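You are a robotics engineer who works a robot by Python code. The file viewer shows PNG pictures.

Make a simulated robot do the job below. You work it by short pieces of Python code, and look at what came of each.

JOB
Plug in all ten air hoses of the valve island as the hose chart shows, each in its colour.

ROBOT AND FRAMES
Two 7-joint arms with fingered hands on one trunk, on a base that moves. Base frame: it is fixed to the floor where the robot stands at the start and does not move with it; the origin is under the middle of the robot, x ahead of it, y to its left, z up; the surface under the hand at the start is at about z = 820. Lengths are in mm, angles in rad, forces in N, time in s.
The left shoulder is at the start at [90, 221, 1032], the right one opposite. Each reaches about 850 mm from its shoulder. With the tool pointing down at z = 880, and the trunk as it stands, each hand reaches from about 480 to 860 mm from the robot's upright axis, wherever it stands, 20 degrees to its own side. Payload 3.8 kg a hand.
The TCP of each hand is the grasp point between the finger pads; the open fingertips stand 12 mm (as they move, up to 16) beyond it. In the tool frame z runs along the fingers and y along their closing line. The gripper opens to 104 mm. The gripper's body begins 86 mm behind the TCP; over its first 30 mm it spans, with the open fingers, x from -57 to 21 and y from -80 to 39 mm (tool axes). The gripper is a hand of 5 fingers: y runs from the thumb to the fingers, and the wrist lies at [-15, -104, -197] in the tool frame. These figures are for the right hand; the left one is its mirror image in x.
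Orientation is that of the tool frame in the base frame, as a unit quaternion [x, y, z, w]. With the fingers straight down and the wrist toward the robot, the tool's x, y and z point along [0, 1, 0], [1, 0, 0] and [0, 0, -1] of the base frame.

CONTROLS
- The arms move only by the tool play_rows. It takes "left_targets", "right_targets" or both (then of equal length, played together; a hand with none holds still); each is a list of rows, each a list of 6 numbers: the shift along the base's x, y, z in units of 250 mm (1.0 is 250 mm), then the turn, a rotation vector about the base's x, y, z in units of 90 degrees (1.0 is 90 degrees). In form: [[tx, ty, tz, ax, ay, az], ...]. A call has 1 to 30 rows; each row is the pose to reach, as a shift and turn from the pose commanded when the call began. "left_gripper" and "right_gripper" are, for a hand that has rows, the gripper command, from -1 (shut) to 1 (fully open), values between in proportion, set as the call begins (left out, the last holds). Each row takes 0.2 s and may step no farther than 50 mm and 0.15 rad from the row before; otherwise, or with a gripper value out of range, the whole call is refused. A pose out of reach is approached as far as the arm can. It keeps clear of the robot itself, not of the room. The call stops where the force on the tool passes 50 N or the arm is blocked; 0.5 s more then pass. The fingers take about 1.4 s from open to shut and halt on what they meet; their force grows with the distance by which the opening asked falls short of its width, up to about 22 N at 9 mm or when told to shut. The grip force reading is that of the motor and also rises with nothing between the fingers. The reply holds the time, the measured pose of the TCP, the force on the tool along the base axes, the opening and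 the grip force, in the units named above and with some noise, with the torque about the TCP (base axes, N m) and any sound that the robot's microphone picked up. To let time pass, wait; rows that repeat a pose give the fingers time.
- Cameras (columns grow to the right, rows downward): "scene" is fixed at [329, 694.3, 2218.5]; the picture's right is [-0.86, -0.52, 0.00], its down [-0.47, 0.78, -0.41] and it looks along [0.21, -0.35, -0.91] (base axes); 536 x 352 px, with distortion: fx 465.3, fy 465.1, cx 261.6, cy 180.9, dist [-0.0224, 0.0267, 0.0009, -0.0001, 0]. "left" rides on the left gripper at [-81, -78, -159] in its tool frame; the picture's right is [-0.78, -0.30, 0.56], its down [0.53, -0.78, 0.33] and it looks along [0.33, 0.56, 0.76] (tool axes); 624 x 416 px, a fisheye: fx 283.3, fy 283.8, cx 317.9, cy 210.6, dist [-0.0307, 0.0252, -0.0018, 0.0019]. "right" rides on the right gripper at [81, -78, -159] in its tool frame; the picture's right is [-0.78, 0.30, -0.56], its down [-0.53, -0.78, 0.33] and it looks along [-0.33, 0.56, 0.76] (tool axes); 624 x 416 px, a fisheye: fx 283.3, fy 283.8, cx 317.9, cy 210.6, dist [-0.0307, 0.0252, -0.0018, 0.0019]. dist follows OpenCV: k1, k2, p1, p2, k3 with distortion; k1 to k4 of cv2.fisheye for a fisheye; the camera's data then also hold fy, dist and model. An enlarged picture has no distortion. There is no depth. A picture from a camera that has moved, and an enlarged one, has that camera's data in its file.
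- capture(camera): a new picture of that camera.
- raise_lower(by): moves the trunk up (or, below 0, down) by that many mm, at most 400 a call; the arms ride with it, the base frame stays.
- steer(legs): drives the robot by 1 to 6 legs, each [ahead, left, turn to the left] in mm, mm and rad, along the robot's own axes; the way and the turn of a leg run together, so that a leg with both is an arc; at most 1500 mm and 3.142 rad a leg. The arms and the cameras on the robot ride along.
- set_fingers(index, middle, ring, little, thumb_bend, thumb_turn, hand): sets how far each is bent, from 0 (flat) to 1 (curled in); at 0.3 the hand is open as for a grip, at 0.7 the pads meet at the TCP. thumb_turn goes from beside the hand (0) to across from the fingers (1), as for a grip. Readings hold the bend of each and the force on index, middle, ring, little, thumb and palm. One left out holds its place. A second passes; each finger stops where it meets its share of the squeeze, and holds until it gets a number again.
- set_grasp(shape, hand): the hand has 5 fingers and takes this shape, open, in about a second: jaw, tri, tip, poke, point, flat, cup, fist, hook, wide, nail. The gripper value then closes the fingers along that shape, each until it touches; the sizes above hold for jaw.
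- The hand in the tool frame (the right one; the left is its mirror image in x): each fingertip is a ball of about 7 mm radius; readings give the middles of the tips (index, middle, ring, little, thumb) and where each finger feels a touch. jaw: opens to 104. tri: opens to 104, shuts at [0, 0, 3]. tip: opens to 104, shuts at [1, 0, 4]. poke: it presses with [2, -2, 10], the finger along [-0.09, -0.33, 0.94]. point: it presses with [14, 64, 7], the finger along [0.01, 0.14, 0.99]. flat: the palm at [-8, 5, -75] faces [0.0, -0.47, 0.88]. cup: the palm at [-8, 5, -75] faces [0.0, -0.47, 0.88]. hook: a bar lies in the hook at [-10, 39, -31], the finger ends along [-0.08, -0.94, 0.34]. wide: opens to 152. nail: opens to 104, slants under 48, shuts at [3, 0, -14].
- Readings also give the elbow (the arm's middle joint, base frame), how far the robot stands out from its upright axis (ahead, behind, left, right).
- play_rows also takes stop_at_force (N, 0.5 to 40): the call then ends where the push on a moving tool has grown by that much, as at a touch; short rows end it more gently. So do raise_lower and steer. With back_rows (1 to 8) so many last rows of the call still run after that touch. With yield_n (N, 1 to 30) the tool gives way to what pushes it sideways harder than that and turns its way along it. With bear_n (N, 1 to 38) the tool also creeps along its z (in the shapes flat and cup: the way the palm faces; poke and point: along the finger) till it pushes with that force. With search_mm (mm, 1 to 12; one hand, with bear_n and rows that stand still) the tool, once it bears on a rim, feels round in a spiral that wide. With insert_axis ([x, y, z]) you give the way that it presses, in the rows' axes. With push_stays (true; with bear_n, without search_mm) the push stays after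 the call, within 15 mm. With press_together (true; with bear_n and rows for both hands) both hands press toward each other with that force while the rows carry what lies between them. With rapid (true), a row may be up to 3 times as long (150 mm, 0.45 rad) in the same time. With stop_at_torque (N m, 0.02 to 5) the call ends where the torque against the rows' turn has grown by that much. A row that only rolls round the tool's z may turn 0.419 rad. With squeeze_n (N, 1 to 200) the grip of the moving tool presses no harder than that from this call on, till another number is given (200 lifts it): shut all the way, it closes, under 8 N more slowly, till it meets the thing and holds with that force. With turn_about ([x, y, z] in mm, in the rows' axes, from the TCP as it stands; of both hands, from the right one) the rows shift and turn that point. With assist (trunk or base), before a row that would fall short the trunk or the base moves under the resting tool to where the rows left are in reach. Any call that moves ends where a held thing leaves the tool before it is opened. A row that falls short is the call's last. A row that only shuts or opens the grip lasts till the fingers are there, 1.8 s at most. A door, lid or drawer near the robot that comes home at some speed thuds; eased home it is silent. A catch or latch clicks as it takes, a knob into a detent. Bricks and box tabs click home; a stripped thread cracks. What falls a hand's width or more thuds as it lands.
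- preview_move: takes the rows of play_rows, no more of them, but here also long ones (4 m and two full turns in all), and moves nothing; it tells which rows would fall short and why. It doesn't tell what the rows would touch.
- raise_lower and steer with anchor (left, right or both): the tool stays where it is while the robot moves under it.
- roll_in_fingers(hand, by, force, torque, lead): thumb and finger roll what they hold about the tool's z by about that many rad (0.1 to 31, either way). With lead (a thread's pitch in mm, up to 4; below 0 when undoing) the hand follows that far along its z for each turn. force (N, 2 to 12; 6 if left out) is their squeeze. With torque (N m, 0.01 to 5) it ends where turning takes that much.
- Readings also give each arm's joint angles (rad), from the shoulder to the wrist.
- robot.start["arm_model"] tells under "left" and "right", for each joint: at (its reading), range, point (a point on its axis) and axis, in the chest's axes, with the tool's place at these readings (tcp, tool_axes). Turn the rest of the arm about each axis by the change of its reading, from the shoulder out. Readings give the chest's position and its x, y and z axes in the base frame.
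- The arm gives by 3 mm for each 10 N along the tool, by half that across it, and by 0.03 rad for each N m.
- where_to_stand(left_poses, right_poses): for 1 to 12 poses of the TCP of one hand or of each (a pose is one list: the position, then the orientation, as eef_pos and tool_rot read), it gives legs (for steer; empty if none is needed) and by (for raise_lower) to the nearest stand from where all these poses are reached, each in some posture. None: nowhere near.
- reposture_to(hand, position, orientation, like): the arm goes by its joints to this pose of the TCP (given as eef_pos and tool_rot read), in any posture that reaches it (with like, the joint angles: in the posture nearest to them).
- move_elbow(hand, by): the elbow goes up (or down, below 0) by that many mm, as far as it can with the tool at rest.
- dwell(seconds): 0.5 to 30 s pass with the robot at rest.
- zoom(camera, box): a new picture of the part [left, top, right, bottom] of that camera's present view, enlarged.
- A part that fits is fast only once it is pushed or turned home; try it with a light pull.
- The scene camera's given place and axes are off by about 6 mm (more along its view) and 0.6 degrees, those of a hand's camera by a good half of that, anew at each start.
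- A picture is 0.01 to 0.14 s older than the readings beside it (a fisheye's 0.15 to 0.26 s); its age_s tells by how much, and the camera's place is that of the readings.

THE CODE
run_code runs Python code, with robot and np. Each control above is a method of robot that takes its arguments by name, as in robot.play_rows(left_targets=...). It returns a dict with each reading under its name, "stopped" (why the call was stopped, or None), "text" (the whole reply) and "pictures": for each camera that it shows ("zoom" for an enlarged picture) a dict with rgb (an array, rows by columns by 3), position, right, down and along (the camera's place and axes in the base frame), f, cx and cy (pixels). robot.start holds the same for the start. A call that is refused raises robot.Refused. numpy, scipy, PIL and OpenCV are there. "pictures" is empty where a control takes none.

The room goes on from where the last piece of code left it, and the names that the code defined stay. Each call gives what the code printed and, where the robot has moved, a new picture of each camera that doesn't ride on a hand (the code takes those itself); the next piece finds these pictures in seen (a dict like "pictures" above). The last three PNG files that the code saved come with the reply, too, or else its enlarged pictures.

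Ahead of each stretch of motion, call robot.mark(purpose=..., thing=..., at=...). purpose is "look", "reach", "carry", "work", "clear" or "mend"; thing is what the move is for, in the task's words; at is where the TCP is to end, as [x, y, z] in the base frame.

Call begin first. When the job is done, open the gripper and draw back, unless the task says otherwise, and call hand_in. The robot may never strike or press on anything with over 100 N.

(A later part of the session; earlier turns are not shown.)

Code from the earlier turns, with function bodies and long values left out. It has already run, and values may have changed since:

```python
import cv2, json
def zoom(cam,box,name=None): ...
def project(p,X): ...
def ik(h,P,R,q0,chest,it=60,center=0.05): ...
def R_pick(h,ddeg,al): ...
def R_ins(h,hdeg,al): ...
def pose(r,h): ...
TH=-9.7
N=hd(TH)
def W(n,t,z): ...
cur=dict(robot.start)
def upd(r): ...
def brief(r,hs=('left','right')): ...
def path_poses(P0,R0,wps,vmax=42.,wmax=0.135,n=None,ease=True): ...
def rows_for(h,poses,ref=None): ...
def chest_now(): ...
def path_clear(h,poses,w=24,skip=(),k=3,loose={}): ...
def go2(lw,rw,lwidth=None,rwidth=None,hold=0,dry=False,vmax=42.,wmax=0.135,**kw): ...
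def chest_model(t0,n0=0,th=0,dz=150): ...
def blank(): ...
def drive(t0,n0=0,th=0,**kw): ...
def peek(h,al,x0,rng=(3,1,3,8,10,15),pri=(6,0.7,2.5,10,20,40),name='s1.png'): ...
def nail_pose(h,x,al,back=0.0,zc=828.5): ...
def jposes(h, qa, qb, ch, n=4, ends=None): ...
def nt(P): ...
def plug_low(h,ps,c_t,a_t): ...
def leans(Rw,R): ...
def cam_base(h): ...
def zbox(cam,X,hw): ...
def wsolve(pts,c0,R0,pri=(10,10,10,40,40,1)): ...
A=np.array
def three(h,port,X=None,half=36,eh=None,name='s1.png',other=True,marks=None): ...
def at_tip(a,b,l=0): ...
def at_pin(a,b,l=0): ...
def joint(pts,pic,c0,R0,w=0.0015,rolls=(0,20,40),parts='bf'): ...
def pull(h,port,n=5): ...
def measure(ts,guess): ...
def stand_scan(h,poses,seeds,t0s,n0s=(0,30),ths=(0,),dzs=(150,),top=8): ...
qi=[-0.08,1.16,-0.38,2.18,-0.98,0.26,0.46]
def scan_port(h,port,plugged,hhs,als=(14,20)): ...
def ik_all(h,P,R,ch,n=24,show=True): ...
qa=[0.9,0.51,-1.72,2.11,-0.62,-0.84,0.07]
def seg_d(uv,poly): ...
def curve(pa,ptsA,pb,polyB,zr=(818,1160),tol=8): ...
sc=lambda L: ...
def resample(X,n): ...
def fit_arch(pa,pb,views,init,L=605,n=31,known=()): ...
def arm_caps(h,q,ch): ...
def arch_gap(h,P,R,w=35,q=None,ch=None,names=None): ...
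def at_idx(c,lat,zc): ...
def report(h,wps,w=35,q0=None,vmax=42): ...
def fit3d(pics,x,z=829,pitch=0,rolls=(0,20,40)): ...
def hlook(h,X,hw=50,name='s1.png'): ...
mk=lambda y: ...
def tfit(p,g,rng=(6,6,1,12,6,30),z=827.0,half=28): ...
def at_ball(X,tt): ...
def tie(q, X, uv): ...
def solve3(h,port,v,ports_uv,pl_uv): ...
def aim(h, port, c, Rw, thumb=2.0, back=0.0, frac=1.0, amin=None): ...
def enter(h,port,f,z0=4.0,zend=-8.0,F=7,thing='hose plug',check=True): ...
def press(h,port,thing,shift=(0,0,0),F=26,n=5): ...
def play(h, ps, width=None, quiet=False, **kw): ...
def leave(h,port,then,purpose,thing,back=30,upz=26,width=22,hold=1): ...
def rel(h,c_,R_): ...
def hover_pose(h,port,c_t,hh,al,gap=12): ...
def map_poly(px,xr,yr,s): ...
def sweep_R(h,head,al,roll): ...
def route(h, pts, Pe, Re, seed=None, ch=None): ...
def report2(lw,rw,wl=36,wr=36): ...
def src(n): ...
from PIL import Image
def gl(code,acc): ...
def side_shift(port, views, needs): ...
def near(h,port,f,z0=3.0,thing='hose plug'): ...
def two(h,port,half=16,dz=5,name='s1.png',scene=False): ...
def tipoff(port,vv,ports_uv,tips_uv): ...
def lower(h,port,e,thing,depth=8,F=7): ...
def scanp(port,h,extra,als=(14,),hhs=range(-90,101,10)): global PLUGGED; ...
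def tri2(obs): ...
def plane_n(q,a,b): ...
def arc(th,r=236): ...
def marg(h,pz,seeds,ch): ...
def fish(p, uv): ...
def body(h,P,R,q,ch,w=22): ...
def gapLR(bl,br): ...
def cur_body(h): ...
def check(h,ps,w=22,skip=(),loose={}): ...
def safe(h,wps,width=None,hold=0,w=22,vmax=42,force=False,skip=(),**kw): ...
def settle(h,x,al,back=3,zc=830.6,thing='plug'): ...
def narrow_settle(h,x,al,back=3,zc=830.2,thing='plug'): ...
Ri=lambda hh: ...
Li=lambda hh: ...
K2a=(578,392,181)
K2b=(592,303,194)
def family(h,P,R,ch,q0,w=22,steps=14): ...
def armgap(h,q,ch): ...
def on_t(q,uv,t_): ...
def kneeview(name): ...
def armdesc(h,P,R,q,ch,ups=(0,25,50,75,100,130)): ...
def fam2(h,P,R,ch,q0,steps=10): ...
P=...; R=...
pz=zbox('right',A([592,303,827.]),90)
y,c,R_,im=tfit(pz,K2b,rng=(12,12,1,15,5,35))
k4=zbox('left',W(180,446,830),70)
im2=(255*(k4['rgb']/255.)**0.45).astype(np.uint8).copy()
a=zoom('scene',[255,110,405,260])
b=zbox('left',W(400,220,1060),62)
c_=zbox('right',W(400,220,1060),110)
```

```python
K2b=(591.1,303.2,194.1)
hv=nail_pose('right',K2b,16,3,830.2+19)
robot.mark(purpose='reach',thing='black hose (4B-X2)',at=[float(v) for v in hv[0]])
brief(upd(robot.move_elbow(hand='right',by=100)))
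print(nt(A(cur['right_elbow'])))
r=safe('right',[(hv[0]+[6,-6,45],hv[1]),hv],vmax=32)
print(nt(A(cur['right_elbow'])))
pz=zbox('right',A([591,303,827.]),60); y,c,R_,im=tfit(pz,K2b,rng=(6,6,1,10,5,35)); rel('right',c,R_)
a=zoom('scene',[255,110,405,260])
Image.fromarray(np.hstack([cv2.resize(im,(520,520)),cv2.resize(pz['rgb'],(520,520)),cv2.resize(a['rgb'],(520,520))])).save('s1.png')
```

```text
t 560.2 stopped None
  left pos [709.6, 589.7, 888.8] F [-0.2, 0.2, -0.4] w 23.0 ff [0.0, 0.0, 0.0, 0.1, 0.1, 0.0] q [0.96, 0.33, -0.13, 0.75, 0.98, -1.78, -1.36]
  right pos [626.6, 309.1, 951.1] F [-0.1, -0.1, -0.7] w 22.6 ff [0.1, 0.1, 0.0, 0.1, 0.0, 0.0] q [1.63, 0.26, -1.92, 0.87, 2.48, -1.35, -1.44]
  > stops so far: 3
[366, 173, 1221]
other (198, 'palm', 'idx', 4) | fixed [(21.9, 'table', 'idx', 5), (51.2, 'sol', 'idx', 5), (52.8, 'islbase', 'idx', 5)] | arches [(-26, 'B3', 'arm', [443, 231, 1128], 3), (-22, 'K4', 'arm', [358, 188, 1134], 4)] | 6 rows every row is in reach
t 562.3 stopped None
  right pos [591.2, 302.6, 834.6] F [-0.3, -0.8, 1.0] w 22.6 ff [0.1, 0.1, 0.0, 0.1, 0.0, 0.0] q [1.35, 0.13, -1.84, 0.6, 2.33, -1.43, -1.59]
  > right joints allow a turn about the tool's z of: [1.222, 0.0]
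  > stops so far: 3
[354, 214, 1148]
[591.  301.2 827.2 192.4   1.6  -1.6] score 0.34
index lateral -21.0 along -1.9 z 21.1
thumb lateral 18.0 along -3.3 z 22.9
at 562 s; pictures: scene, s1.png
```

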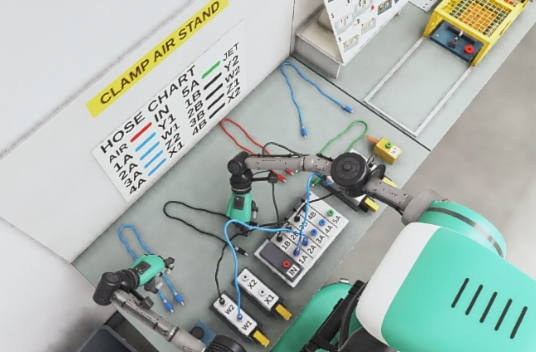

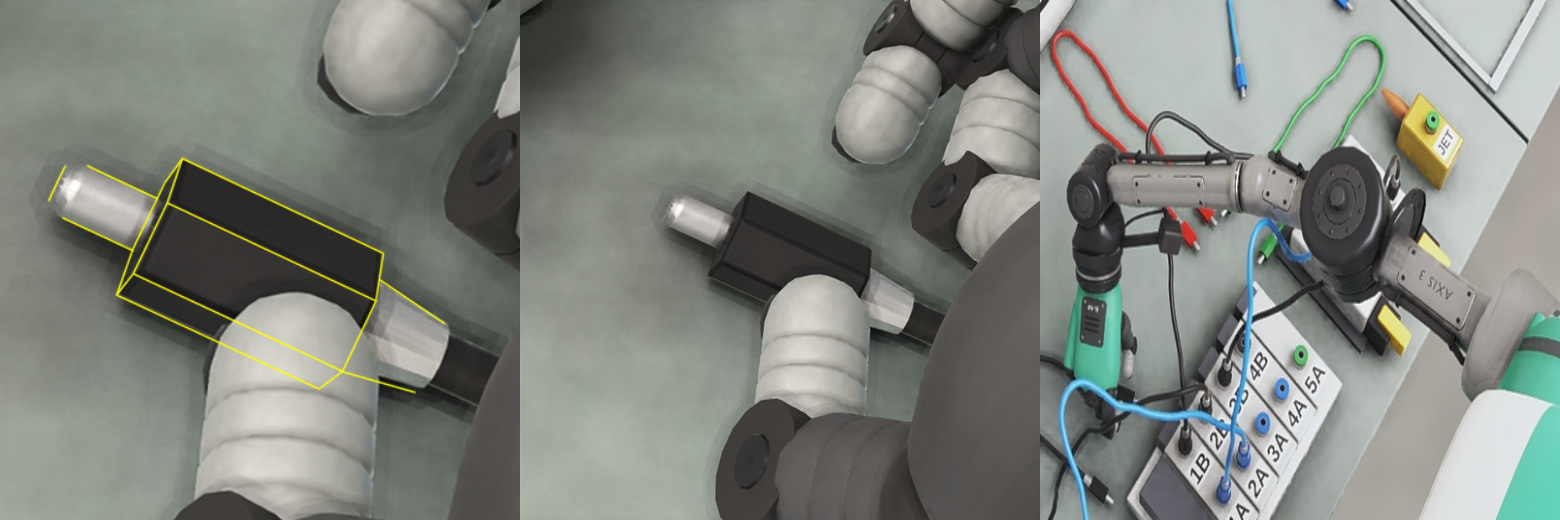

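```python
y,c,R_=settle('right',(591.0,301.4,193),16,back=3,zc=830.2,thing='black hose (4B-X2)')
```

```text
t 563.5 stopped None
  right pos [592.2, 304.6, 815.3] F [0.5, 0.3, 0.1] w 22.6 ff [0.0, 0.0, 0.0, 0.1, 0.1, 0.0] q [1.31, 0.07, -1.84, 0.48, 2.34, -1.44, -1.64]
  > right joints allow a turn about the tool's z of: [1.222, 0.0]
  > stops so far: 3
[591.4 300.5 826.8 192.3   4.4  -5.6] score 0.36
index lateral -23.3 along -3.1 z 2.5
thumb lateral 15.7 along -3.8 z 3.9
at 564 s; pictures: scene, s1.png
```

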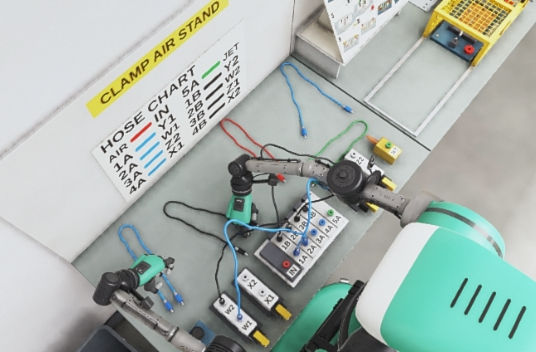

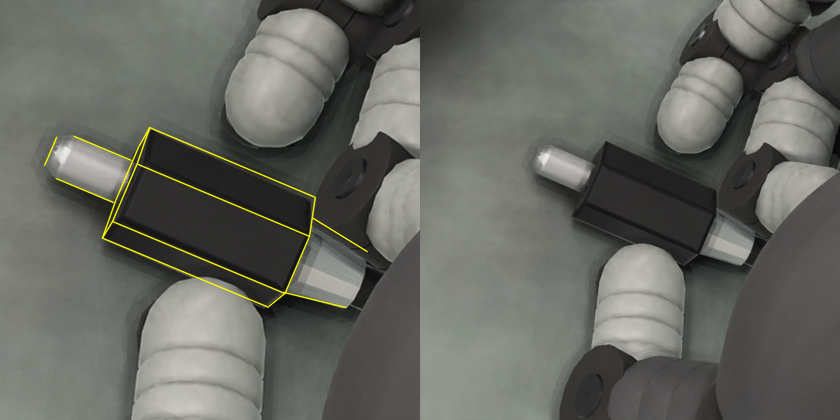

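```python
def close(h,shift,n=7,thing='plug'):
    P,R=pose(cur,h); ps=[(P+A(shift,float),R)]*n
    r=upd(robot.play_rows(**{h+'_targets':rows_for(h,ps),h+'_gripper':-1}))
    print('close: t',r['time'],'w',r[h+'_gripper_width'],'motor',r[h+'_finger_force'],r[h+'_finger forces'],'F',r[h+'_ft_force'],r[h+'_eef_pos'],r['stopped']); return r
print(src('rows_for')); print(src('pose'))
blank()
```

```text
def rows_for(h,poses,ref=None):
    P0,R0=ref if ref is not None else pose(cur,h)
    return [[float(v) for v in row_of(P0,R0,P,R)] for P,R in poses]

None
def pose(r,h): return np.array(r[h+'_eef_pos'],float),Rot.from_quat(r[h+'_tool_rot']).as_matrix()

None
at 564 s; pictures: b.png
```

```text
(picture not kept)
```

```python
close('right',[0.6,-2.8,0])
cR_,aR_,xR=peek('right',16,None) if False else (None,None,None)
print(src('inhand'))
Image.fromarray(zoom('right',[211,160,421,370])['rgb']).save('s1.png')
```

```text
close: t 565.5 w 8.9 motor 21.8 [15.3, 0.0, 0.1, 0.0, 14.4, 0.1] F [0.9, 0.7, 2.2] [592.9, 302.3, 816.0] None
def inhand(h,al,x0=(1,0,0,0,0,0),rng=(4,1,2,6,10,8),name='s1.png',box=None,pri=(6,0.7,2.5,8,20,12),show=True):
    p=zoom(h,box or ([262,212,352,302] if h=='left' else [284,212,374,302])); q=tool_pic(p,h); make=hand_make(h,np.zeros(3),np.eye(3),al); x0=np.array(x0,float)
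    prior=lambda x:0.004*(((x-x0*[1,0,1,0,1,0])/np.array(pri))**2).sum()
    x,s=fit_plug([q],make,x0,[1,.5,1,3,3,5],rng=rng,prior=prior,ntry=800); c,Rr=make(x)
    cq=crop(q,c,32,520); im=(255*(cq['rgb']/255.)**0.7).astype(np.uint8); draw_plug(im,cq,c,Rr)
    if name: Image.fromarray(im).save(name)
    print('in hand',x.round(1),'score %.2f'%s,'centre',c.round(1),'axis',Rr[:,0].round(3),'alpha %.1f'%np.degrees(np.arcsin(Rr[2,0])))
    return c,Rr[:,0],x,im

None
at 566 s; pictures: scene, s1.png
```

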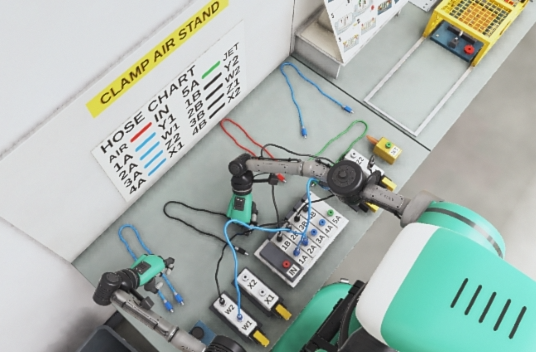

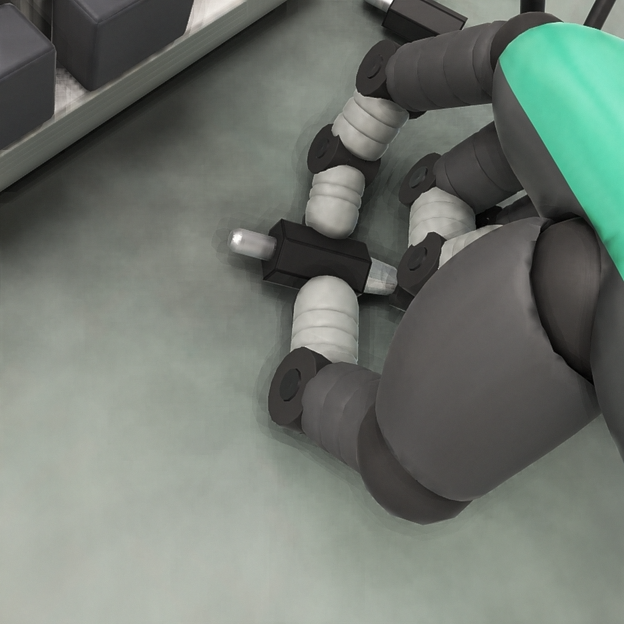

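```python
cR_,aR_,xR=peek('right',16,(1,0,0,0,0,0))
ch=chest_now(); P,R=pose(cur,'right')
pl=nail_pose('left',K2a,20,3,830.2); ql=ik('left',*pl,A(cur['left_joint angles']),ch,it=40,center=0.01)[0]; print(ql.round(2))
bl=body('left',*pl,ql,ch); bl2=body('left',pl[0]+[0,0,40],pl[1],ql,ch)
for n_,t_,z_ in ((535,398,900),(535,398,940),(545,385,900),(545,385,930),(560,370,900),(560,370,930),(570,385,930),(570,385,960)):
    Pw=W(n_,t_,z_); q,e_,m,_=ik('right',Pw,R,A(cur['right_joint angles']),ch,it=30,center=0.0); b=body('right',Pw,R,q,ch,10)
    print((n_,t_,z_),round(e_),gapLR(b,bl),gapLR(b,bl2),[(g[0],g[1],g[2]) for g in arch_gap('right',Pw,R,10,q,ch)[:4]])
```

```text
in hand [ 2.9  0.9 -2.1  5.8 -0.6 19.6] score 0.33 centre [ 5.4 -1.6 -9.6] axis [ 0.959 -0.101  0.264] alpha 15.3
[ 0.6   0.13 -0.39  1.19  1.02 -1.59 -0.92]
(535, 398, 900) 0 (30, 'idx', 'palm') (7, 'idx', 'idx') [(-13, 'K4', 'arm'), (-10, 'B3', 'arm'), (6, 'K1', 'idx'), (40, 'K3', 'thumb')]
(535, 398, 940) 0 (58, 'idx', 'palm') (30, 'idx', 'palm') [(3, 'K4', 'arm'), (14, 'B3', 'arm'), (26, 'K1', 'idx'), (33, 'K3', 'thumb')]
(545, 385, 900) 0 (41, 'idx', 'palm') (20, 'idx', 'idx') [(-13, 'K4', 'arm'), (-8, 'B3', 'arm'), (17, 'K1', 'idx'), (33, 'K3', 'flange')]
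(545, 385, 930) 0 (61, 'idx', 'palm') (34, 'idx', 'palm') [(-2, 'K4', 'arm'), (10, 'B3', 'arm'), (28, 'K1', 'idx'), (31, 'K3', 'thumb')]
(560, 370, 900) 0 (55, 'idx', 'palm') (38, 'idx', 'idx') [(-14, 'B3', 'arm'), (-9, 'K4', 'arm'), (27, 'K3', 'flange'), (34, 'K1', 'idx')]
(560, 370, 930) 0 (75, 'idx', 'palm') (50, 'idx', 'palm') [(-1, 'K4', 'arm'), (8, 'B3', 'arm'), (30, 'K3', 'thumb'), (45, 'K1', 'idx')]
(570, 385, 930) 0 (68, 'idx', 'palm') (43, 'idx', 'palm') [(-12, 'B3', 'arm'), (13, 'K4', 'arm'), (47, 'K3', 'thumb'), (51, 'K1', 'idx')]
(570, 385, 960) 0 (88, 'idx', 'palm') (61, 'idx', 'palm') [(11, 'B3', 'arm'), (19, 'K4', 'arm'), (44, 'K3', 'thumb'), (65, 'K1', 'idx')]
at 566 s; pictures: s1.png
```

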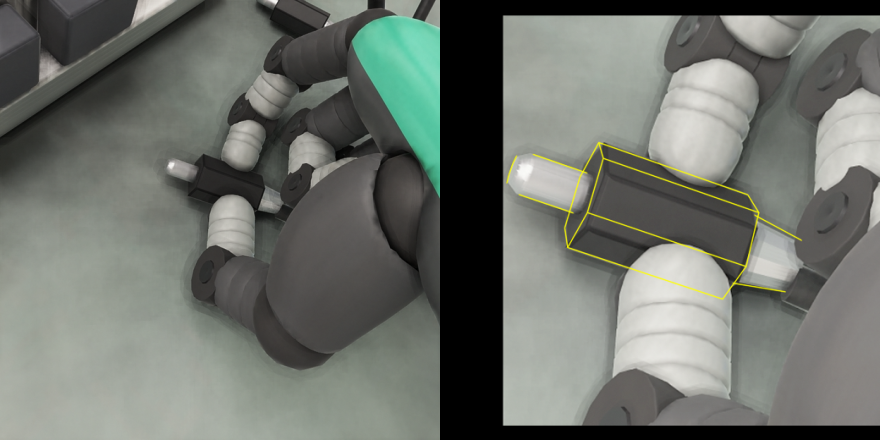

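```python
PR,RR=pose(cur,'right'); PLf,RLf=pose(cur,'left')
hvL=nail_pose('left',K2a,20,3,830.2+30)
lw=[(W(612,600,900),RLf),(W(585,500,895),hvL[1]),(W(535,486,872),hvL[1]),hvL]
rw=[(PR+[0,0,30],RR),(W(542,392,900),RR),(W(548,385,928),RR)]
def check2(lw,rw,wl=22,wr=22,vmax=42.,wmax=0.135,skip=()):
    st={h:pose(cur,h) for h in ('left','right')}; w={'left':lw,'right':rw}; ww={'left':wl,'right':wr}
    n=max(len(path_poses(*st[h],w[h],vmax,wmax)) for h in st); ch=chest_now()
    ps={h:path_poses(*st[h],w[h],vmax,wmax,n=n) for h in st}; q={h:A(cur[h+'_joint angles']) for h in st}; g=(1e9,); worst={h:{} for h in st}; mm={h:9 for h in st}
    for i in range(n):
        b={}
        for h in st:
            q[h],e_,m,_=ik(h,*ps[h][i],q[h],ch,it=12,center=0.01); b[h]=body(h,*ps[h][i],q[h],ch,ww[h]); mm[h]=min(mm[h],m if e_<3 else -e_)
            for a_ in arch_gap(h,*ps[h][i],ww[h],q[h],ch):
                if a_[1] not in worst[h] or a_[0]<worst[h][a_[1]][0]: worst[h][a_[1]]=a_+(i,)
        g=min(g,gapLR(b['left'],b['right'])+(i,))
    ok=g[0]>8; print(n,'rows; hands',g)
    for h in st:
        fx=path_clear(h,ps[h],w=ww[h],skip=skip); print(' ',h,'margin %.2f'%mm[h],'fixed',fx[:2],'arches',sorted(worst[h].values())[:3])
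    if n<=30: go2(lw,rw,dry=True,vmax=vmax,wmax=wmax)
    return ok
check2(lw,rw,22,10); blank()
```

```text
9 rows; hands (3, 'idx', 'curl', 5)
  left margin 0.24 fixed [(32.9, 'table', 'idx', 8), (42.9, 'islbase', 'thumb', 8)] arches [(-5, 'K1', 'thumb', [509, 549, 901], 8), (8, 'B2', 'cam', [483, 539, 1073], 6), (96, 'K3', 'idx', [433, 391, 918], 8)]
  right margin 0.48 fixed [(11.5, 'table', 'idx', 0), (53.5, 'sol', 'idx', 0)] arches [(-28, 'K4', 'arm', [360, 183, 1139], 2), (-25, 'B3', 'arm', [441, 227, 1122], 2), (-14, 'K3', 'cam', [538, 307, 1000], 0)]
9 rows: ['every row is in reach']
at 566 s; pictures: scene, b.png
```

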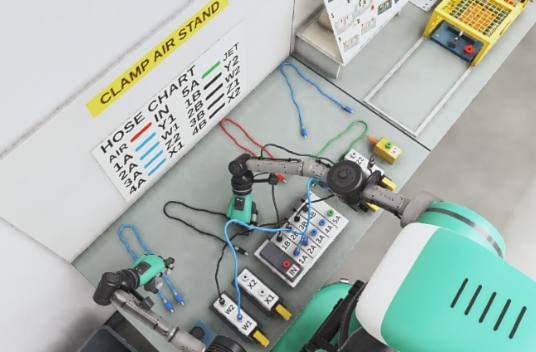

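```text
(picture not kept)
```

```python
rw=[(PR+[0,0,30],RR),(W(543,390,900),RR),(W(550,380,935),RR)]
lw=[(W(610,610,893),RLf)]
robot.mark(purpose='carry',thing='black hose (4B-X2)',at=[float(v) for v in rw[-1][0]])
if check2(lw,rw,22,10,vmax=30): go2(lw,rw,vmax=30)
cR_,aR_,xR=peek('right',16,xR,name='s2.png')
pz=zbox('left',A([578,392,827.]),60); y,c,R_,im=tfit(pz,K2a,rng=(12,12,1,15,5,35))
pw=zbox('left',A([578,392,827.]),200) if False else zoom('left',[110,0,526,416])
Image.fromarray(np.hstack([cv2.resize(im,(520,520)),cv2.resize(pz['rgb'],(520,520)),cv2.resize(pw['rgb'],(520,520))])).save('s1.png')
```

```text
6 rows; hands (135, 'idx', 'curl', 5)
  left margin 0.24 fixed [(76.5, 'table', 'idx', 0), (135.4, 'AIR', 'thumb', 0)] arches [(101, 'B2', 'arm', [397, 608, 1000], 5), (102, 'K1', 'idx', [507, 566, 926], 5), (246, 'K3', 'idx', [432, 396, 940], 5)]
  right margin 0.47 fixed [(18.0, 'table', 'idx', 0), (53.5, 'sol', 'idx', 0)] arches [(-27, 'K4', 'arm', [360, 183, 1139], 1), (-25, 'B3', 'arm', [441, 227, 1122], 1), (-8, 'K1', 'idx', [530, 439, 881], 0)]
6 rows: ['every row is in reach']
t 567.6 stopped None
  left pos [705.2, 498.6, 894.4] F [0.3, -0.1, -0.6] w 23.0 ff [0.0, 0.0, 0.0, 0.0, 0.0, 0.0] q [0.95, 0.21, -0.23, 0.83, 0.99, -1.7, -1.2]
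  right pos [609.0, 280.5, 934.5] F [0.4, 1.1, 0.0] w 9.3 ff [21.1, 0.0, 0.1, 0.1, 18.3, 0.0] q [1.53, 0.26, -1.79, 0.78, 2.36, -1.53, -1.46]
  > right_touch: [[2.7, 6.5, -10.4], -, -, -, [3.1, -8.3, -12.1]]
  > left joints allow a turn about the tool's z of: [0.175, -3.142]
  > right joints allow a turn about the tool's z of: [3.84, -0.175]
  > stops so far: 3
in hand [ 1.8  0.1 -3.7 -2.5 -0.5  7.3] score 0.33 centre [ 3.9 -0.8 -8.5] axis [0.963 0.043 0.266] alpha 15.4
[577.5 398.1 826.8 175.5   9.9 -19.4] score 0.23
at 568 s; pictures: scene, s2.png, s1.png
```

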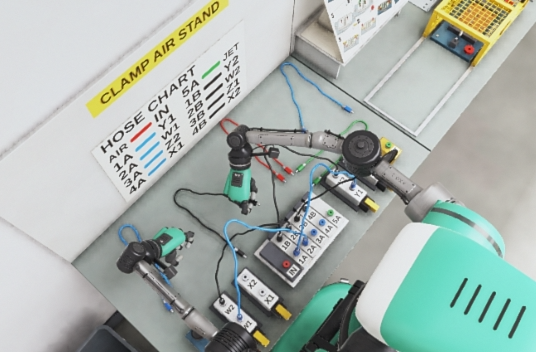

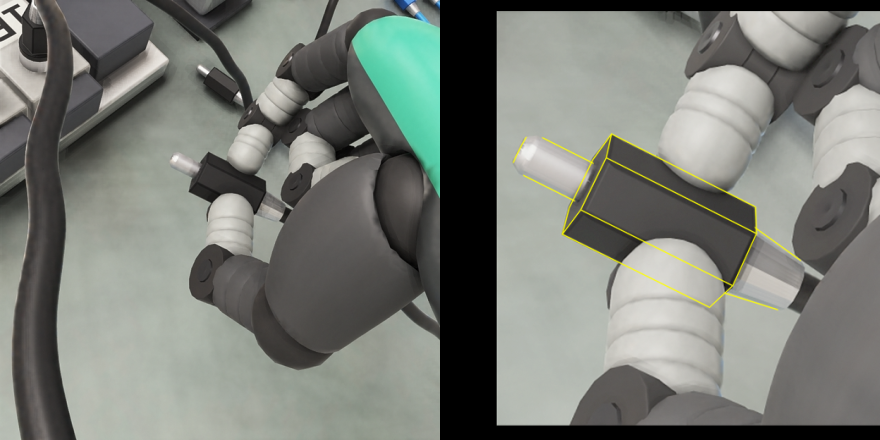

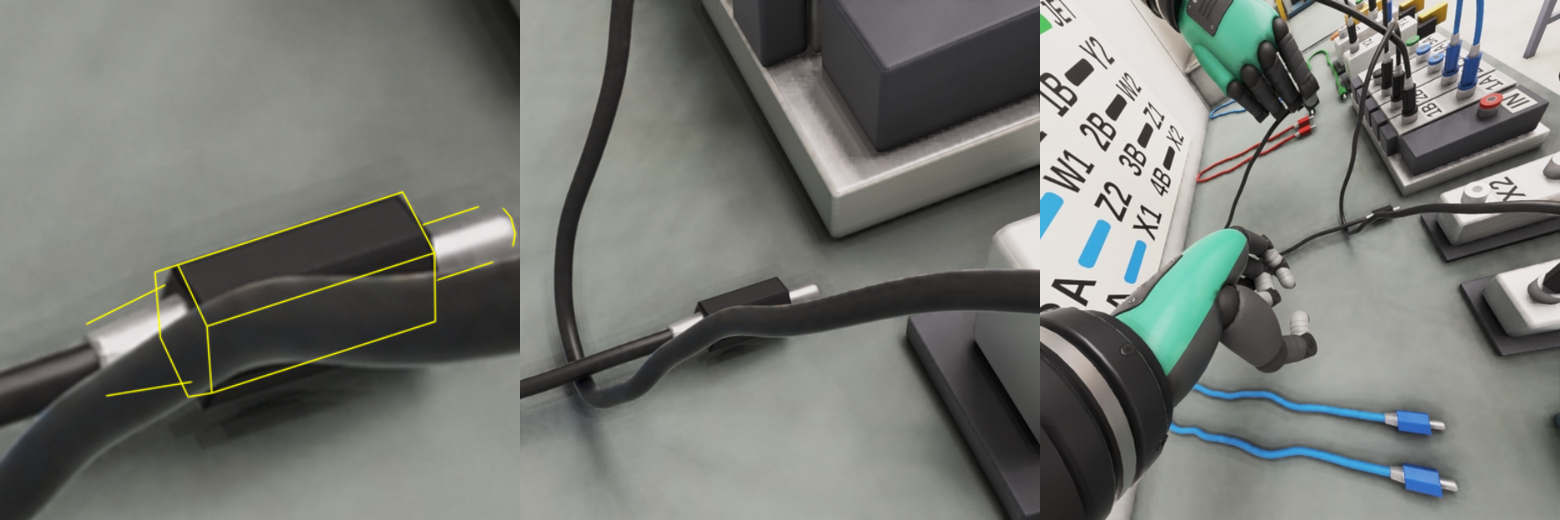

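```python
K2a=(577.5,397,177)
hvL=nail_pose('left',K2a,20,3,830.2+24)
robot.mark(purpose='reach',thing='black hose (4B-X2)',at=[float(v) for v in hvL[0]])
r=safe('left',[(W(578,520,888),hvL[1]),(W(535,492,868),hvL[1]),hvL],vmax=32)
pz=zbox('left',A([577.5,397,827.]),60); y,c,R_,im=tfit(pz,K2a,rng=(8,8,2,12,10,35)); rel('left',c,R_)
pr_=zbox('right',A([577.5,397,835.]),45)
Image.fromarray(np.hstack([cv2.resize(im,(520,520)),cv2.resize(pz['rgb'],(520,520)),cv2.resize(pr_['rgb'],(520,520))])).save('s1.png')
```

```text
other (39, 'idx', 'curl', 4) | fixed [(26.9, 'table', 'idx', 7), (37.9, 'islbase', 'idx', 7), (45.2, 'X', 'thumb', 7)] | arches [(-12, 'K1', 'thumb', [511, 546, 894], 7), (17, 'B2', 'cam', [476, 542, 1072], 5)] | 8 rows every row is in reach
t 569.8 stopped None
  left pos [575.9, 394.6, 840.0] F [0.3, 0.3, 0.1] w 22.5 ff [0.0, 0.0, 0.1, 0.1, 0.0, 0.0] q [0.68, 0.24, -0.56, 1.23, 1.21, -1.57, -0.88]
  > right_touch: [[3.2, 6.3, -9.4], -, -, -, [3.0, -7.7, -12.2]]
  > left joints allow a turn about the tool's z of: [0.698, -2.269]
  > stops so far: 3
[575.4 401.  826.9 170.2   3.8 -21.6] score 0.30
index lateral 23.5 along -7.6 z 28.2
thumb lateral -12.4 along -3.8 z 27.9
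at 570 s; pictures: scene, s1.png
```

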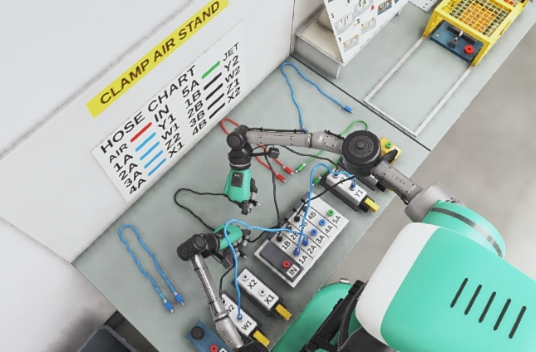

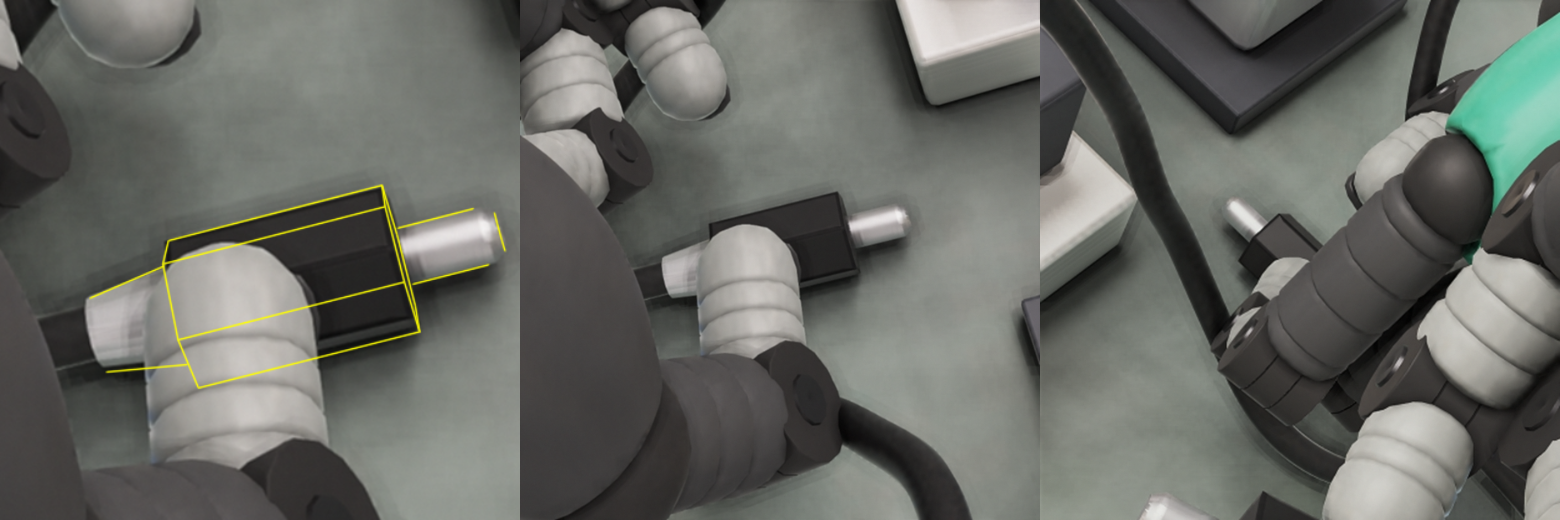

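```python
y,c,R_=settle('left',(575.4,400.8,171),20,back=3,zc=830.2,thing='black hose (4B-X2)')
```

```text
t 571.8 stopped None
  left pos [576.4, 400.1, 817.0] F [0.2, 0.2, 4.0] w 21.6 ff [0.1, 0.0, 0.0, 0.0, 0.0, 0.0] q [0.72, 0.21, -0.59, 1.09, 1.22, -1.59, -1.04]
  > right_touch: [[3.1, 5.5, -10.2], -, -, -, [3.2, -8.0, -11.0]]
  > left joints allow a turn about the tool's z of: [0.524, -2.443]
  > stops so far: 3
[579.2 400.3 827.4 171.4   6.6  17.1] score 0.34
index lateral 19.5 along -0.2 z 2.1
thumb lateral -18.3 along -1.3 z 4.7
at 572 s; pictures: scene, s1.png
```

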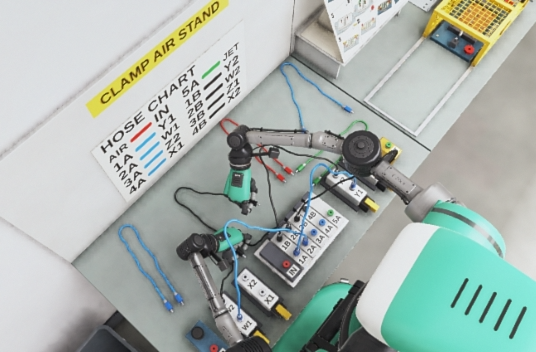

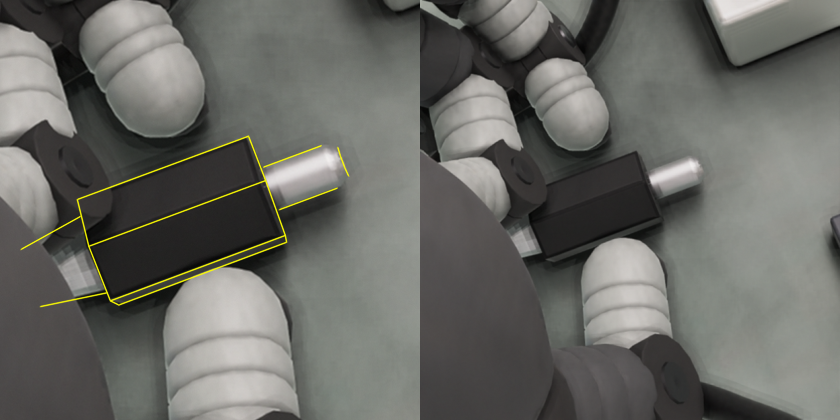

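```python
close('left',[2,0,0.2])
cL_,aL_,xL=peek('left',20,(1,0,0,0,0,0))
```

```text
close: t 574.0 w 7.1 motor 21.9 [18.8, 0.0, 0.0, 0.0, 18.7, 0.0] F [-0.6, -1.6, 3.8] [577.7, 401.4, 817.3] None
in hand [ -2.3  -0.9  -3.6   1.8   1.3 -28.6] score 0.31 centre [ 0.2 -1.6 -9.9] axis [-0.931  0.032  0.363] alpha 21.3
at 574 s; pictures: scene, s1.png
```

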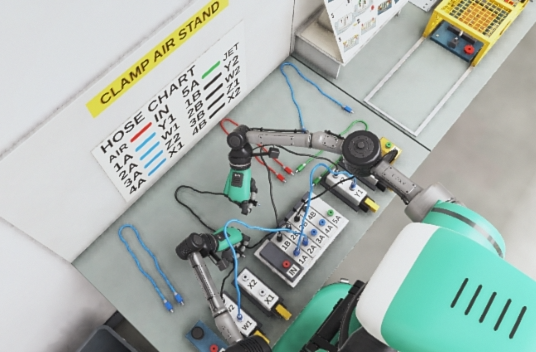

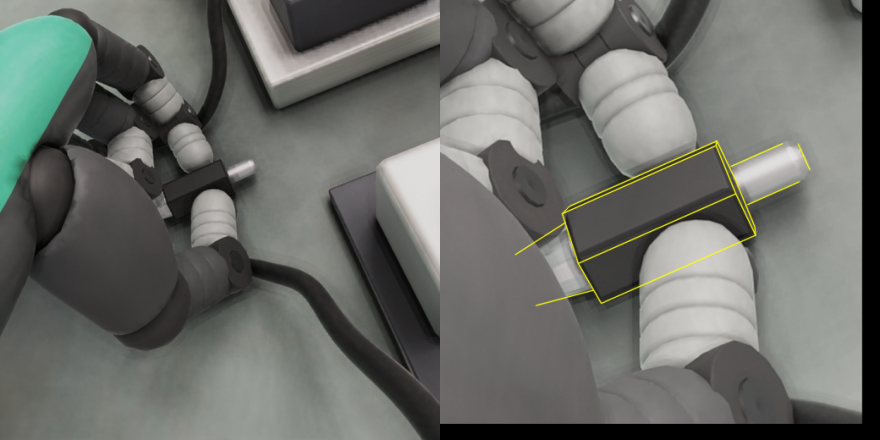

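```python
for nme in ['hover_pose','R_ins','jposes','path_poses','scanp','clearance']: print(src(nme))
blank()
```

```text
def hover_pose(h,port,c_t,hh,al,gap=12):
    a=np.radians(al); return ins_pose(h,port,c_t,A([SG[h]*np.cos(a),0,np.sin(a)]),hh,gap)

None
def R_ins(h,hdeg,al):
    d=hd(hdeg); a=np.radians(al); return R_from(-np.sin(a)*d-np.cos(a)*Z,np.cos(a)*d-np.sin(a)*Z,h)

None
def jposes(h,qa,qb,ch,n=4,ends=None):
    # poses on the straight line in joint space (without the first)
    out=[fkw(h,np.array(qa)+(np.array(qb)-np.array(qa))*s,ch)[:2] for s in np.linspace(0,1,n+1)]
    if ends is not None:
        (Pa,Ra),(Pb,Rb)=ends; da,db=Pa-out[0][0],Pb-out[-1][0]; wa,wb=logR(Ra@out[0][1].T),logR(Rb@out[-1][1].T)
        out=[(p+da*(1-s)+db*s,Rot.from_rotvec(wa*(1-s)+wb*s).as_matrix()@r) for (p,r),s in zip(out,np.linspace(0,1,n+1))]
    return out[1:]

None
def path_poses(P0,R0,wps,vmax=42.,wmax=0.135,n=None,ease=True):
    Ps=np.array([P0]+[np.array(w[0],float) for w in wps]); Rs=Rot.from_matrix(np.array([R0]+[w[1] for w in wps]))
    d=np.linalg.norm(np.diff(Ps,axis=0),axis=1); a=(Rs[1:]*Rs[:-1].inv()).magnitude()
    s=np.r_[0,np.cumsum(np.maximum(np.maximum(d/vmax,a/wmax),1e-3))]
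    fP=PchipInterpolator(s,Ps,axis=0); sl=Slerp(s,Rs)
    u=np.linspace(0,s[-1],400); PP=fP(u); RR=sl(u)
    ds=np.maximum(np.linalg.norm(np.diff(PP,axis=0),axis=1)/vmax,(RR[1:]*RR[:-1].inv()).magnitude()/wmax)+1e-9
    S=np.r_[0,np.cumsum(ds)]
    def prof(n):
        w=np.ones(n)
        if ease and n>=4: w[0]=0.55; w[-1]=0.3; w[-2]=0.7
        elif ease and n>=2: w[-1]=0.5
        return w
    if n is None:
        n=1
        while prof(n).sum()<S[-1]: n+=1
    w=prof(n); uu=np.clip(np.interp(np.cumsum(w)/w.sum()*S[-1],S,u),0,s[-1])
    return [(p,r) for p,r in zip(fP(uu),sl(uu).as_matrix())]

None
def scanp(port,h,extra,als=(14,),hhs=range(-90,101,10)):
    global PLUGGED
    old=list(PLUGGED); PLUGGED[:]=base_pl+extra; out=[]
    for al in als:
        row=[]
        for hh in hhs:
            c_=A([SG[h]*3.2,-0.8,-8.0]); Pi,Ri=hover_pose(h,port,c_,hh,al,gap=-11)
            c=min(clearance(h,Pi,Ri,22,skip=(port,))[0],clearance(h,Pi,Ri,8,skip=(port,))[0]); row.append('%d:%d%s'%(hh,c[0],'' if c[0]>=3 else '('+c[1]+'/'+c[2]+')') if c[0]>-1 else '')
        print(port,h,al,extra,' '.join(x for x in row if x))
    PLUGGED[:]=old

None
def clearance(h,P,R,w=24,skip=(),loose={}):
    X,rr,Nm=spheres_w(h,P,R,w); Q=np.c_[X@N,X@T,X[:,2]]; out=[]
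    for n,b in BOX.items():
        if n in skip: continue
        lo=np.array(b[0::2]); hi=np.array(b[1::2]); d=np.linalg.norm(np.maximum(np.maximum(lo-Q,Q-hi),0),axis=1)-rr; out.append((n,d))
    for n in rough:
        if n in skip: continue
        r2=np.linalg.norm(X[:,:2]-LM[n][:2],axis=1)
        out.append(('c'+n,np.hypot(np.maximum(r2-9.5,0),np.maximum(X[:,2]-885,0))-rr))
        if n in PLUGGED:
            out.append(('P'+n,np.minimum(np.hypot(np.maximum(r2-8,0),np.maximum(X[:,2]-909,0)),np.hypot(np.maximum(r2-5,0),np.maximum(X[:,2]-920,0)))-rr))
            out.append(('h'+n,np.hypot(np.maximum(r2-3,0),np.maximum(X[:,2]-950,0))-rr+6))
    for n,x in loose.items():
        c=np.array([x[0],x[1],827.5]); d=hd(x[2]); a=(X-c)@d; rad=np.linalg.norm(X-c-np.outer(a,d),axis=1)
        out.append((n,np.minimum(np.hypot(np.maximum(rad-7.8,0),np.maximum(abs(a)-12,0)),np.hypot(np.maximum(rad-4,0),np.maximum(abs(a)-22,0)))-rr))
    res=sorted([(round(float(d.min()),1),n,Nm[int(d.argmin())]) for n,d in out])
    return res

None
at 574 s; pictures: b.png
```

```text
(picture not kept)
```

```python
scanp('4B','right',[],als=(12,16,22,28),hhs=list(range(-30,41,5))+[60,75,90])
scanp('X2','left',[],als=(16,22,28),hhs=range(-60,61,10))
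def PI(h,n,t,z,hh,al): return (W(n,t,z),R_ins(h,TH+hh,al))
cand={'Rturn':('right',PI('right',590,340,1215,9,16)),'Rturn2':('right',PI('right',590,420,1160,9,16)),'Lturn':('left',PI('left',590,640,1160,12,21)),
'Rfront':('right',PI('right',330,260,1215,9,16)),'Rlow':('right',PI('right',330,260,980,9,16)),'R4B':('right',PI('right',435,270,905,9,16)),
'Lfront':('left',PI('left',340,560,1130,12,21)),'Llow':('left',PI('left',340,546,980,12,21)),'LX2':('left',PI('left',435,546,905,12,21))}
print(list(cand))
for n0 in (46,-20,-70,-120):
    for dz in (120,175,240,310):
        ch=chest_model(446,n0,0,min(dz,215)); ch=(ch[0]+[0,0,max(0,dz-215)],ch[1])
        print(n0,dz,[marg(h,pz,[qa,qi],ch) for h,pz in cand.values()])
blank()
```

```text
4B right 12 [] 0:0(P3B/idx) 5:1(P3B/idx) 10:1(Yblk/cam) 90:6
4B right 16 [] 0:0(P3B/idx) 5:1(P3B/idx) 10:2(Yblk/cam) 90:14
4B right 22 [] 0:0(P3B/idx) 5:1(P3B/idx) 10:3 75:4 90:17
4B right 28 [] 5:0(P3B/idx) 10:2(P3B/idx) 15:5 20:7 25:5 30:2(Y/cam) 35:2(Y/cam) 60:1(hY2/boom) 75:13 90:18
X2 left 16 [] 10:16 20:0(Xarm/cam) 30:1(Xarm/cam) 40:4 50:4 60:8
X2 left 22 [] 10:18 20:4 30:5 40:10 50:10 60:11
X2 left 28 [] -40:1(hW1/palm) -10:6 0:8 10:18 20:16 30:16 40:15 50:14 60:14
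['Rturn', 'Rturn2', 'Lturn', 'Rfront', 'Rlow', 'R4B', 'Lfront', 'Llow', 'LX2']
46 120 [0.37, 0.34, 0.23, -2.3, -2.56, 0.08, -4.74, -6.0, -0.47]
46 175 [0.39, 0.39, 0.26, -2.79, -0.83, 0.29, -5.43, -2.08, 0.15]
46 240 [0.43, 0.47, 0.33, -2.95, 0.12, 0.54, -5.94, 0.01, 0.4]
46 310 [0.46, 0.54, 0.4, -2.68, 0.36, 0.8, -2.46, 0.24, 0.66]
-20 120 [0.63, 0.59, 0.47, -1.35, -1.42, 0.25, -5.37, -3.8, 0.1]
-20 175 [0.66, 0.66, 0.52, -1.9, 0.02, 0.46, -6.15, -0.95, 0.31]
-20 240 [0.7, 0.74, 0.59, -1.8, 0.23, 0.71, -2.8, 0.11, 0.55]
-20 310 [0.74, 0.82, 0.66, -1.13, 0.46, 0.97, -1.01, 0.33, 0.8]
-70 120 [0.85, 0.81, 0.68, -0.28, -0.33, 0.4, -2.41, -1.55, 0.25]
-70 175 [0.88, 0.89, 0.73, -0.48, 0.13, 0.61, -1.95, 0.01, 0.45]
-70 240 [0.94, 0.98, 0.81, -0.3, 0.35, 0.86, -0.92, 0.22, 0.69]
-70 310 [0.97, 1.03, 0.88, 0.01, 0.56, 0.95, 0.01, 0.43, 0.94]
-120 120 [1.08, 0.99, 0.91, 0.11, 0.1, 0.57, -0.68, -0.17, 0.41]
-120 175 [1.08, 0.97, 0.84, 0.1, 0.27, 0.78, -0.3, 0.15, 0.61]
-120 240 [1.05, 0.91, 0.69, 0.13, 0.48, 1.05, 0.06, 0.35, 0.86]
-120 310 [1.01, 0.91, 0.82, 0.17, 0.69, 0.89, 0.16, 0.55, 1.03]
at 574 s; pictures: b.png
```

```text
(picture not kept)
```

```python
def sim2(st,q,lw,rw,ch,ww={'left':8,'right':9},vmax=42.,wmax=0.135,verbose=True):
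    w={'left':lw,'right':rw}; n=max(len(path_poses(*st[h],w[h],vmax,wmax)) for h in st)
    ps={h:path_poses(*st[h],w[h],vmax,wmax,n=n) for h in st}; q={h:A(q[h]) for h in st}; g=(1e9,); worst={h:{} for h in st}; mm={h:9 for h in st}
    for i in range(n):
        b={}
        for h in st:
            q[h],e_,m,_=ik(h,*ps[h][i],q[h],ch,it=14,center=0.02); b[h]=body(h,*ps[h][i],q[h],ch,ww[h]); mm[h]=min(mm[h],m if e_<3 else -e_)
            for a_ in arch_gap(h,*ps[h][i],ww[h],q[h],ch):
                if a_[1] not in worst[h] or a_[0]<worst[h][a_[1]][0]: worst[h][a_[1]]=a_+(i,)
        g=min(g,gapLR(b['left'],b['right'])+(i,))
    if verbose:
        print(n,'rows; hands',g)
        for h in st: print(' ',h,'margin %.2f'%mm[h],'q',q[h].round(2),'fixed',path_clear(h,ps[h],w=ww[h])[:1],'arches',sorted(worst[h].values())[:3])
    return {h:ps[h][-1] for h in st},q
def now2(): return {h:pose(cur,h) for h in ('left','right')},{h:A(cur[h+'_joint angles']) for h in ('left','right')}
def route_s(h,st,q,pts,Pe,Re,seed,ch):
    P,R=st[h]; qe,e_,m,_=ik(h,Pe,Re,seed,ch); print(h,'end',qe.round(2),round(e_),round(m,2))
    ori=jposes(h,A(q[h]),qe,ch,40,((P,R),(Pe,Re)))
    return [(p,ori[max(0,int(round(s*40))-1)][1]) for p,s in pts]+[(Pe,Re)]
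st,q=now2(); ch=chest_now(); PLf,RLf=st['left']; PR,RR=st['right']
RL2=R_pick('left',178,20); RR2=R_pick('right',186,18)
lw1=[(PLf+[3,0,22],RLf),(W(540,497,872),RLf),(W(582,525,900),RL2),(W(605,610,940),RL2),(W(605,650,1030),RL2)]
rw1=[(W(575,372,975),RR),(W(590,365,1060),RR2)]
st1,q1=sim2(st,q,lw1,rw1,ch)
lw2=route_s('left',st1,q1,[(W(608,660,1085),0.25),(W(605,660,1130),0.6)],*PI('left',595,640,1160,12,21),qa,ch)
rw2=route_s('right',st1,q1,[(W(595,365,1130),0.25),(W(598,360,1190),0.6)],*PI('right',595,345,1220,9,18),qa,ch)
st2,q2=sim2(st1,q1,lw2,rw2,ch)
blank()
```

```text
10 rows; hands (59, 'palm', 'idx', 1)
  left margin 0.19 q [ 1.36  0.44 -0.85  0.67  1.68 -1.82 -1.08] fixed [(25.2, 'table', 'idx', 0)] arches [(-11, 'K1', 'thumb', [511, 546, 894], 0), (28, 'B2', 'cam', [483, 539, 1073], 1), (100, 'K3', 'idx', [433, 391, 918], 0)]
  right margin 0.19 q [ 1.64  0.13 -1.54  0.43  2.23 -1.82 -1.34] fixed [(113.9, 'P1B', 'idx', 0)] arches [(0, 'K4', 'arm', [366, 165, 1151], 0), (10, 'B3', 'arm', [445, 248, 1143], 0), (32, 'K3', 'thumb', [555, 293, 1006], 0)]
left end [ 1.47  1.33 -1.37  2.24  0.71 -0.55 -0.43] 0 0.28
right end [ 1.81  1.17 -1.58  2.1   1.4  -0.37 -1.05] 0 0.41
15 rows; hands (184, 'palm', 'idx', 7)
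  left margin 0.25 q [ 1.25  1.32 -1.14  2.24  0.73 -0.59 -0.5 ] fixed [(159.9, 'wall', 'flange', 0)] arches [(116, 'B2', 'palm', [490, 536, 1074], 14), (143, 'K1', 'idx', [492, 591, 969], 0), (277, 'K3', 'palm', [454, 382, 1006], 14)]
  right margin 0.28 q [ 1.7   1.17 -1.45  2.1   1.39 -0.41 -1.07] fixed [(141.7, 'wall', 'flange', 0)] arches [(27, 'B3', 'cam', [445, 255, 1147], 14), (48, 'K4', 'arm', [368, 158, 1153], 0), (82, 'K3', 'thumb', [603, 268, 1032], 0)]
at 574 s; pictures: b.png
```

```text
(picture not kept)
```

```python
lw2=route_s('left',st1,q1,[(W(608,660,1085),0.25),(W(605,660,1135),0.6)],*PI('left',595,645,1170,12,21),qa,ch)
rw2=route_s('right',st1,q1,[(W(595,368,1135),0.25),(W(598,372,1200),0.6)],*PI('right',595,375,1235,10,18),qa,ch)
st2,q2=sim2(st1,q1,lw2,rw2,ch)
for d in (0,50,100,150,200):
    c2=(ch[0]-d*N,ch[1]); print(d,[[(g[0],g[1],g[2]) for g in arch_gap(h,st2[h][0]-d*N,st2[h][1],9,q2[h],c2)[:2]] for h in st2])
D=200; ch3=(ch[0]-D*N,ch[1]); st3={h:(st2[h][0]-D*N,st2[h][1]) for h in st2}
lw3=[PI('left',345,600,1130,12,21),PI('left',335,555,1020,12,21),PI('left',345,546,965,12,21)]
rw3=[PI('right',330,340,1210,10,18),PI('right',305,285,1090,10,18),PI('right',320,268,975,10,18)]
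st4,q4=sim2(st3,q2,lw3,rw3,ch3)
hl=hover_pose('left','X2',A([-1,-1,-9.]),12,21,gap=14); hr=hover_pose('right','4B',A([3.9,-0.8,-8.5]),10,17,gap=14); print(nt(hl[0]),nt(hr[0]))
lw4=[(hl[0]-25*N+[0,0,15],hl[1]),hl]; rw4=[(hr[0]-25*N+[0,0,15],hr[1]),hr]
st5,q5=sim2(st4,q4,lw4,rw4,ch3)
blank()
```

```text
left end [ 1.5   1.35 -1.36  2.23  0.77 -0.55 -0.47] 0 0.28
right end [ 1.83  1.08 -1.55  2.08  1.32 -0.41 -0.94] 0 0.43
15 rows; hands (173, 'palm', 'idx', 8)
  left margin 0.25 q [ 1.26  1.33 -1.11  2.23  0.8  -0.59 -0.54] fixed [(159.9, 'wall', 'flange', 0)] arches [(126, 'B2', 'palm', [490, 536, 1074], 14), (143, 'K1', 'idx', [492, 591, 969], 0), (281, 'K3', 'idx', [460, 377, 1007], 0)]
  right margin 0.28 q [ 1.74  1.08 -1.46  2.08  1.32 -0.44 -0.97] fixed [(141.7, 'wall', 'flange', 0)] arches [(30, 'B3', 'cam', [440, 275, 1154], 14), (49, 'K4', 'arm', [368, 158, 1153], 0), (84, 'K3', 'thumb', [603, 268, 1032], 0)]
0 [[(126, 'B2', 'palm'), (170, 'K1', 'cam')], [(30, 'B3', 'cam'), (98, 'K4', 'cam')]]
50 [[(115, 'B2', 'idx'), (190, 'K1', 'cam')], [(57, 'B3', 'cam'), (79, 'K4', 'cam')]]
100 [[(111, 'B2', 'idx'), (184, 'K1', 'idx')], [(79, 'B3', 'thumb'), (81, 'K4', 'cam')]]
150 [[(119, 'B2', 'idx'), (186, 'K1', 'idx')], [(85, 'B3', 'thumb'), (105, 'K4', 'cam')]]
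200 [[(135, 'B2', 'idx'), (199, 'K1', 'idx')], [(99, 'B3', 'thumb'), (141, 'K4', 'cam')]]
10 rows; hands (183, 'curl', 'idx', 0)
  left margin 0.08 q [ 0.74  1.01 -1.25  2.21 -0.3  -0.7   0.03] fixed [(80.3, 'cX1', 'idx', 9)] arches [(69, 'B2', 'thumb', [383, 623, 973], 9), (122, 'B3', 'idx', [368, 392, 918], 9), (123, 'K1', 'thumb', [439, 634, 955], 9)]
  right margin -4.10 q [ 1.32  1.42 -1.85  2.15  1.09  0.2  -1.29] fixed [(93.7, 'h2A', 'idx', 9)] arches [(76, 'K4', 'thumb', [364, 205, 1109], 5), (96, 'B2', 'idx', [372, 352, 937], 9), (103, 'B3', 'thumb', [424, 299, 1148], 0)]
[443, 545, 918] [441, 271, 922]
5 rows; hands (179, 'idx', 'idx', 3)
  left margin 0.37 q [ 0.81  0.79 -1.25  1.77 -0.29 -0.47  0.02] fixed [(26.4, 'Xarm', 'cam', 4)] arches [(32, 'B2', 'thumb', [377, 631, 955], 3), (57, 'K1', 'thumb', [435, 637, 933], 4), (93, 'K3', 'idx', [432, 396, 940], 4)]
  right margin 0.44 q [ 1.33  1.02 -1.89  1.59  0.86  0.36 -0.94] fixed [(11.9, 'P3B', 'idx', 4)] arches [(12, 'K4', 'idx', [432, 309, 925], 4), (39, 'B3', 'flange', [381, 128, 982], 4), (40, 'B2', 'idx', [372, 352, 937], 2)]
at 574 s; pictures: b.png
```

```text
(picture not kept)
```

```python
robot.mark(purpose='carry',thing='black hose (4B-X2)',at=[float(v) for v in lw1[-1][0]])
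go2(lw1,rw1,dry=True,vmax=32)
r=go2(lw1,rw1,vmax=32)
cL_,aL_,xL=peek('left',20,xL,name='s1.png'); cR_,aR_,xR=peek('right',16,xR,name='s2.png')
Image.fromarray(np.vstack([np.array(Image.open('s1.png')),np.array(Image.open('s2.png'))])).save('s1.png')
Image.fromarray(zoom('scene',[90,70,390,352])['rgb']).save('s2.png')
```

```text
12 rows: ['every row is in reach']
t 577.1 stopped None
  left pos [706.6, 537.6, 1029.0] F [-0.9, 0.4, -0.6] w 6.7 ff [19.6, 0.0, 0.1, 0.1, 19.4, 0.1] q [1.27, 0.35, -0.51, 0.69, 1.35, -1.92, -1.08]
  right pos [641.0, 262.7, 1059.8] F [-0.4, 0.4, -0.8] w 8.9 ff [20.3, 0.0, 0.0, 0.0, 18.2, 0.0] q [1.68, 0.15, -1.68, 0.48, 2.35, -1.78, -1.35]
  > left_touch: [[-0.4, 4.5, -9.8], -, -, -, [-2.6, -9.0, -9.5]]
  > right_touch: [[2.3, 5.6, -9.9], -, -, -, [2.8, -8.2, -12.1]]
  > left joints allow a turn about the tool's z of: [0.175, -3.142]
  > right joints allow a turn about the tool's z of: [3.316, 0.0]
  > stops so far: 3
in hand [ -2.5  -0.9  -3.8   2.5  -0.4 -34.9] score 0.39 centre [ 0.4 -1.6 -9.8] axis [-0.941  0.044  0.335] alpha 19.6
in hand [ 1.9  0.6 -3.7 -3.4 -1.2  7.2] score 0.34 centre [ 4.  -1.3 -8.4] axis [0.965 0.06  0.255] alpha 14.8
at 578 s; pictures: scene, s1.png, s2.png
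```

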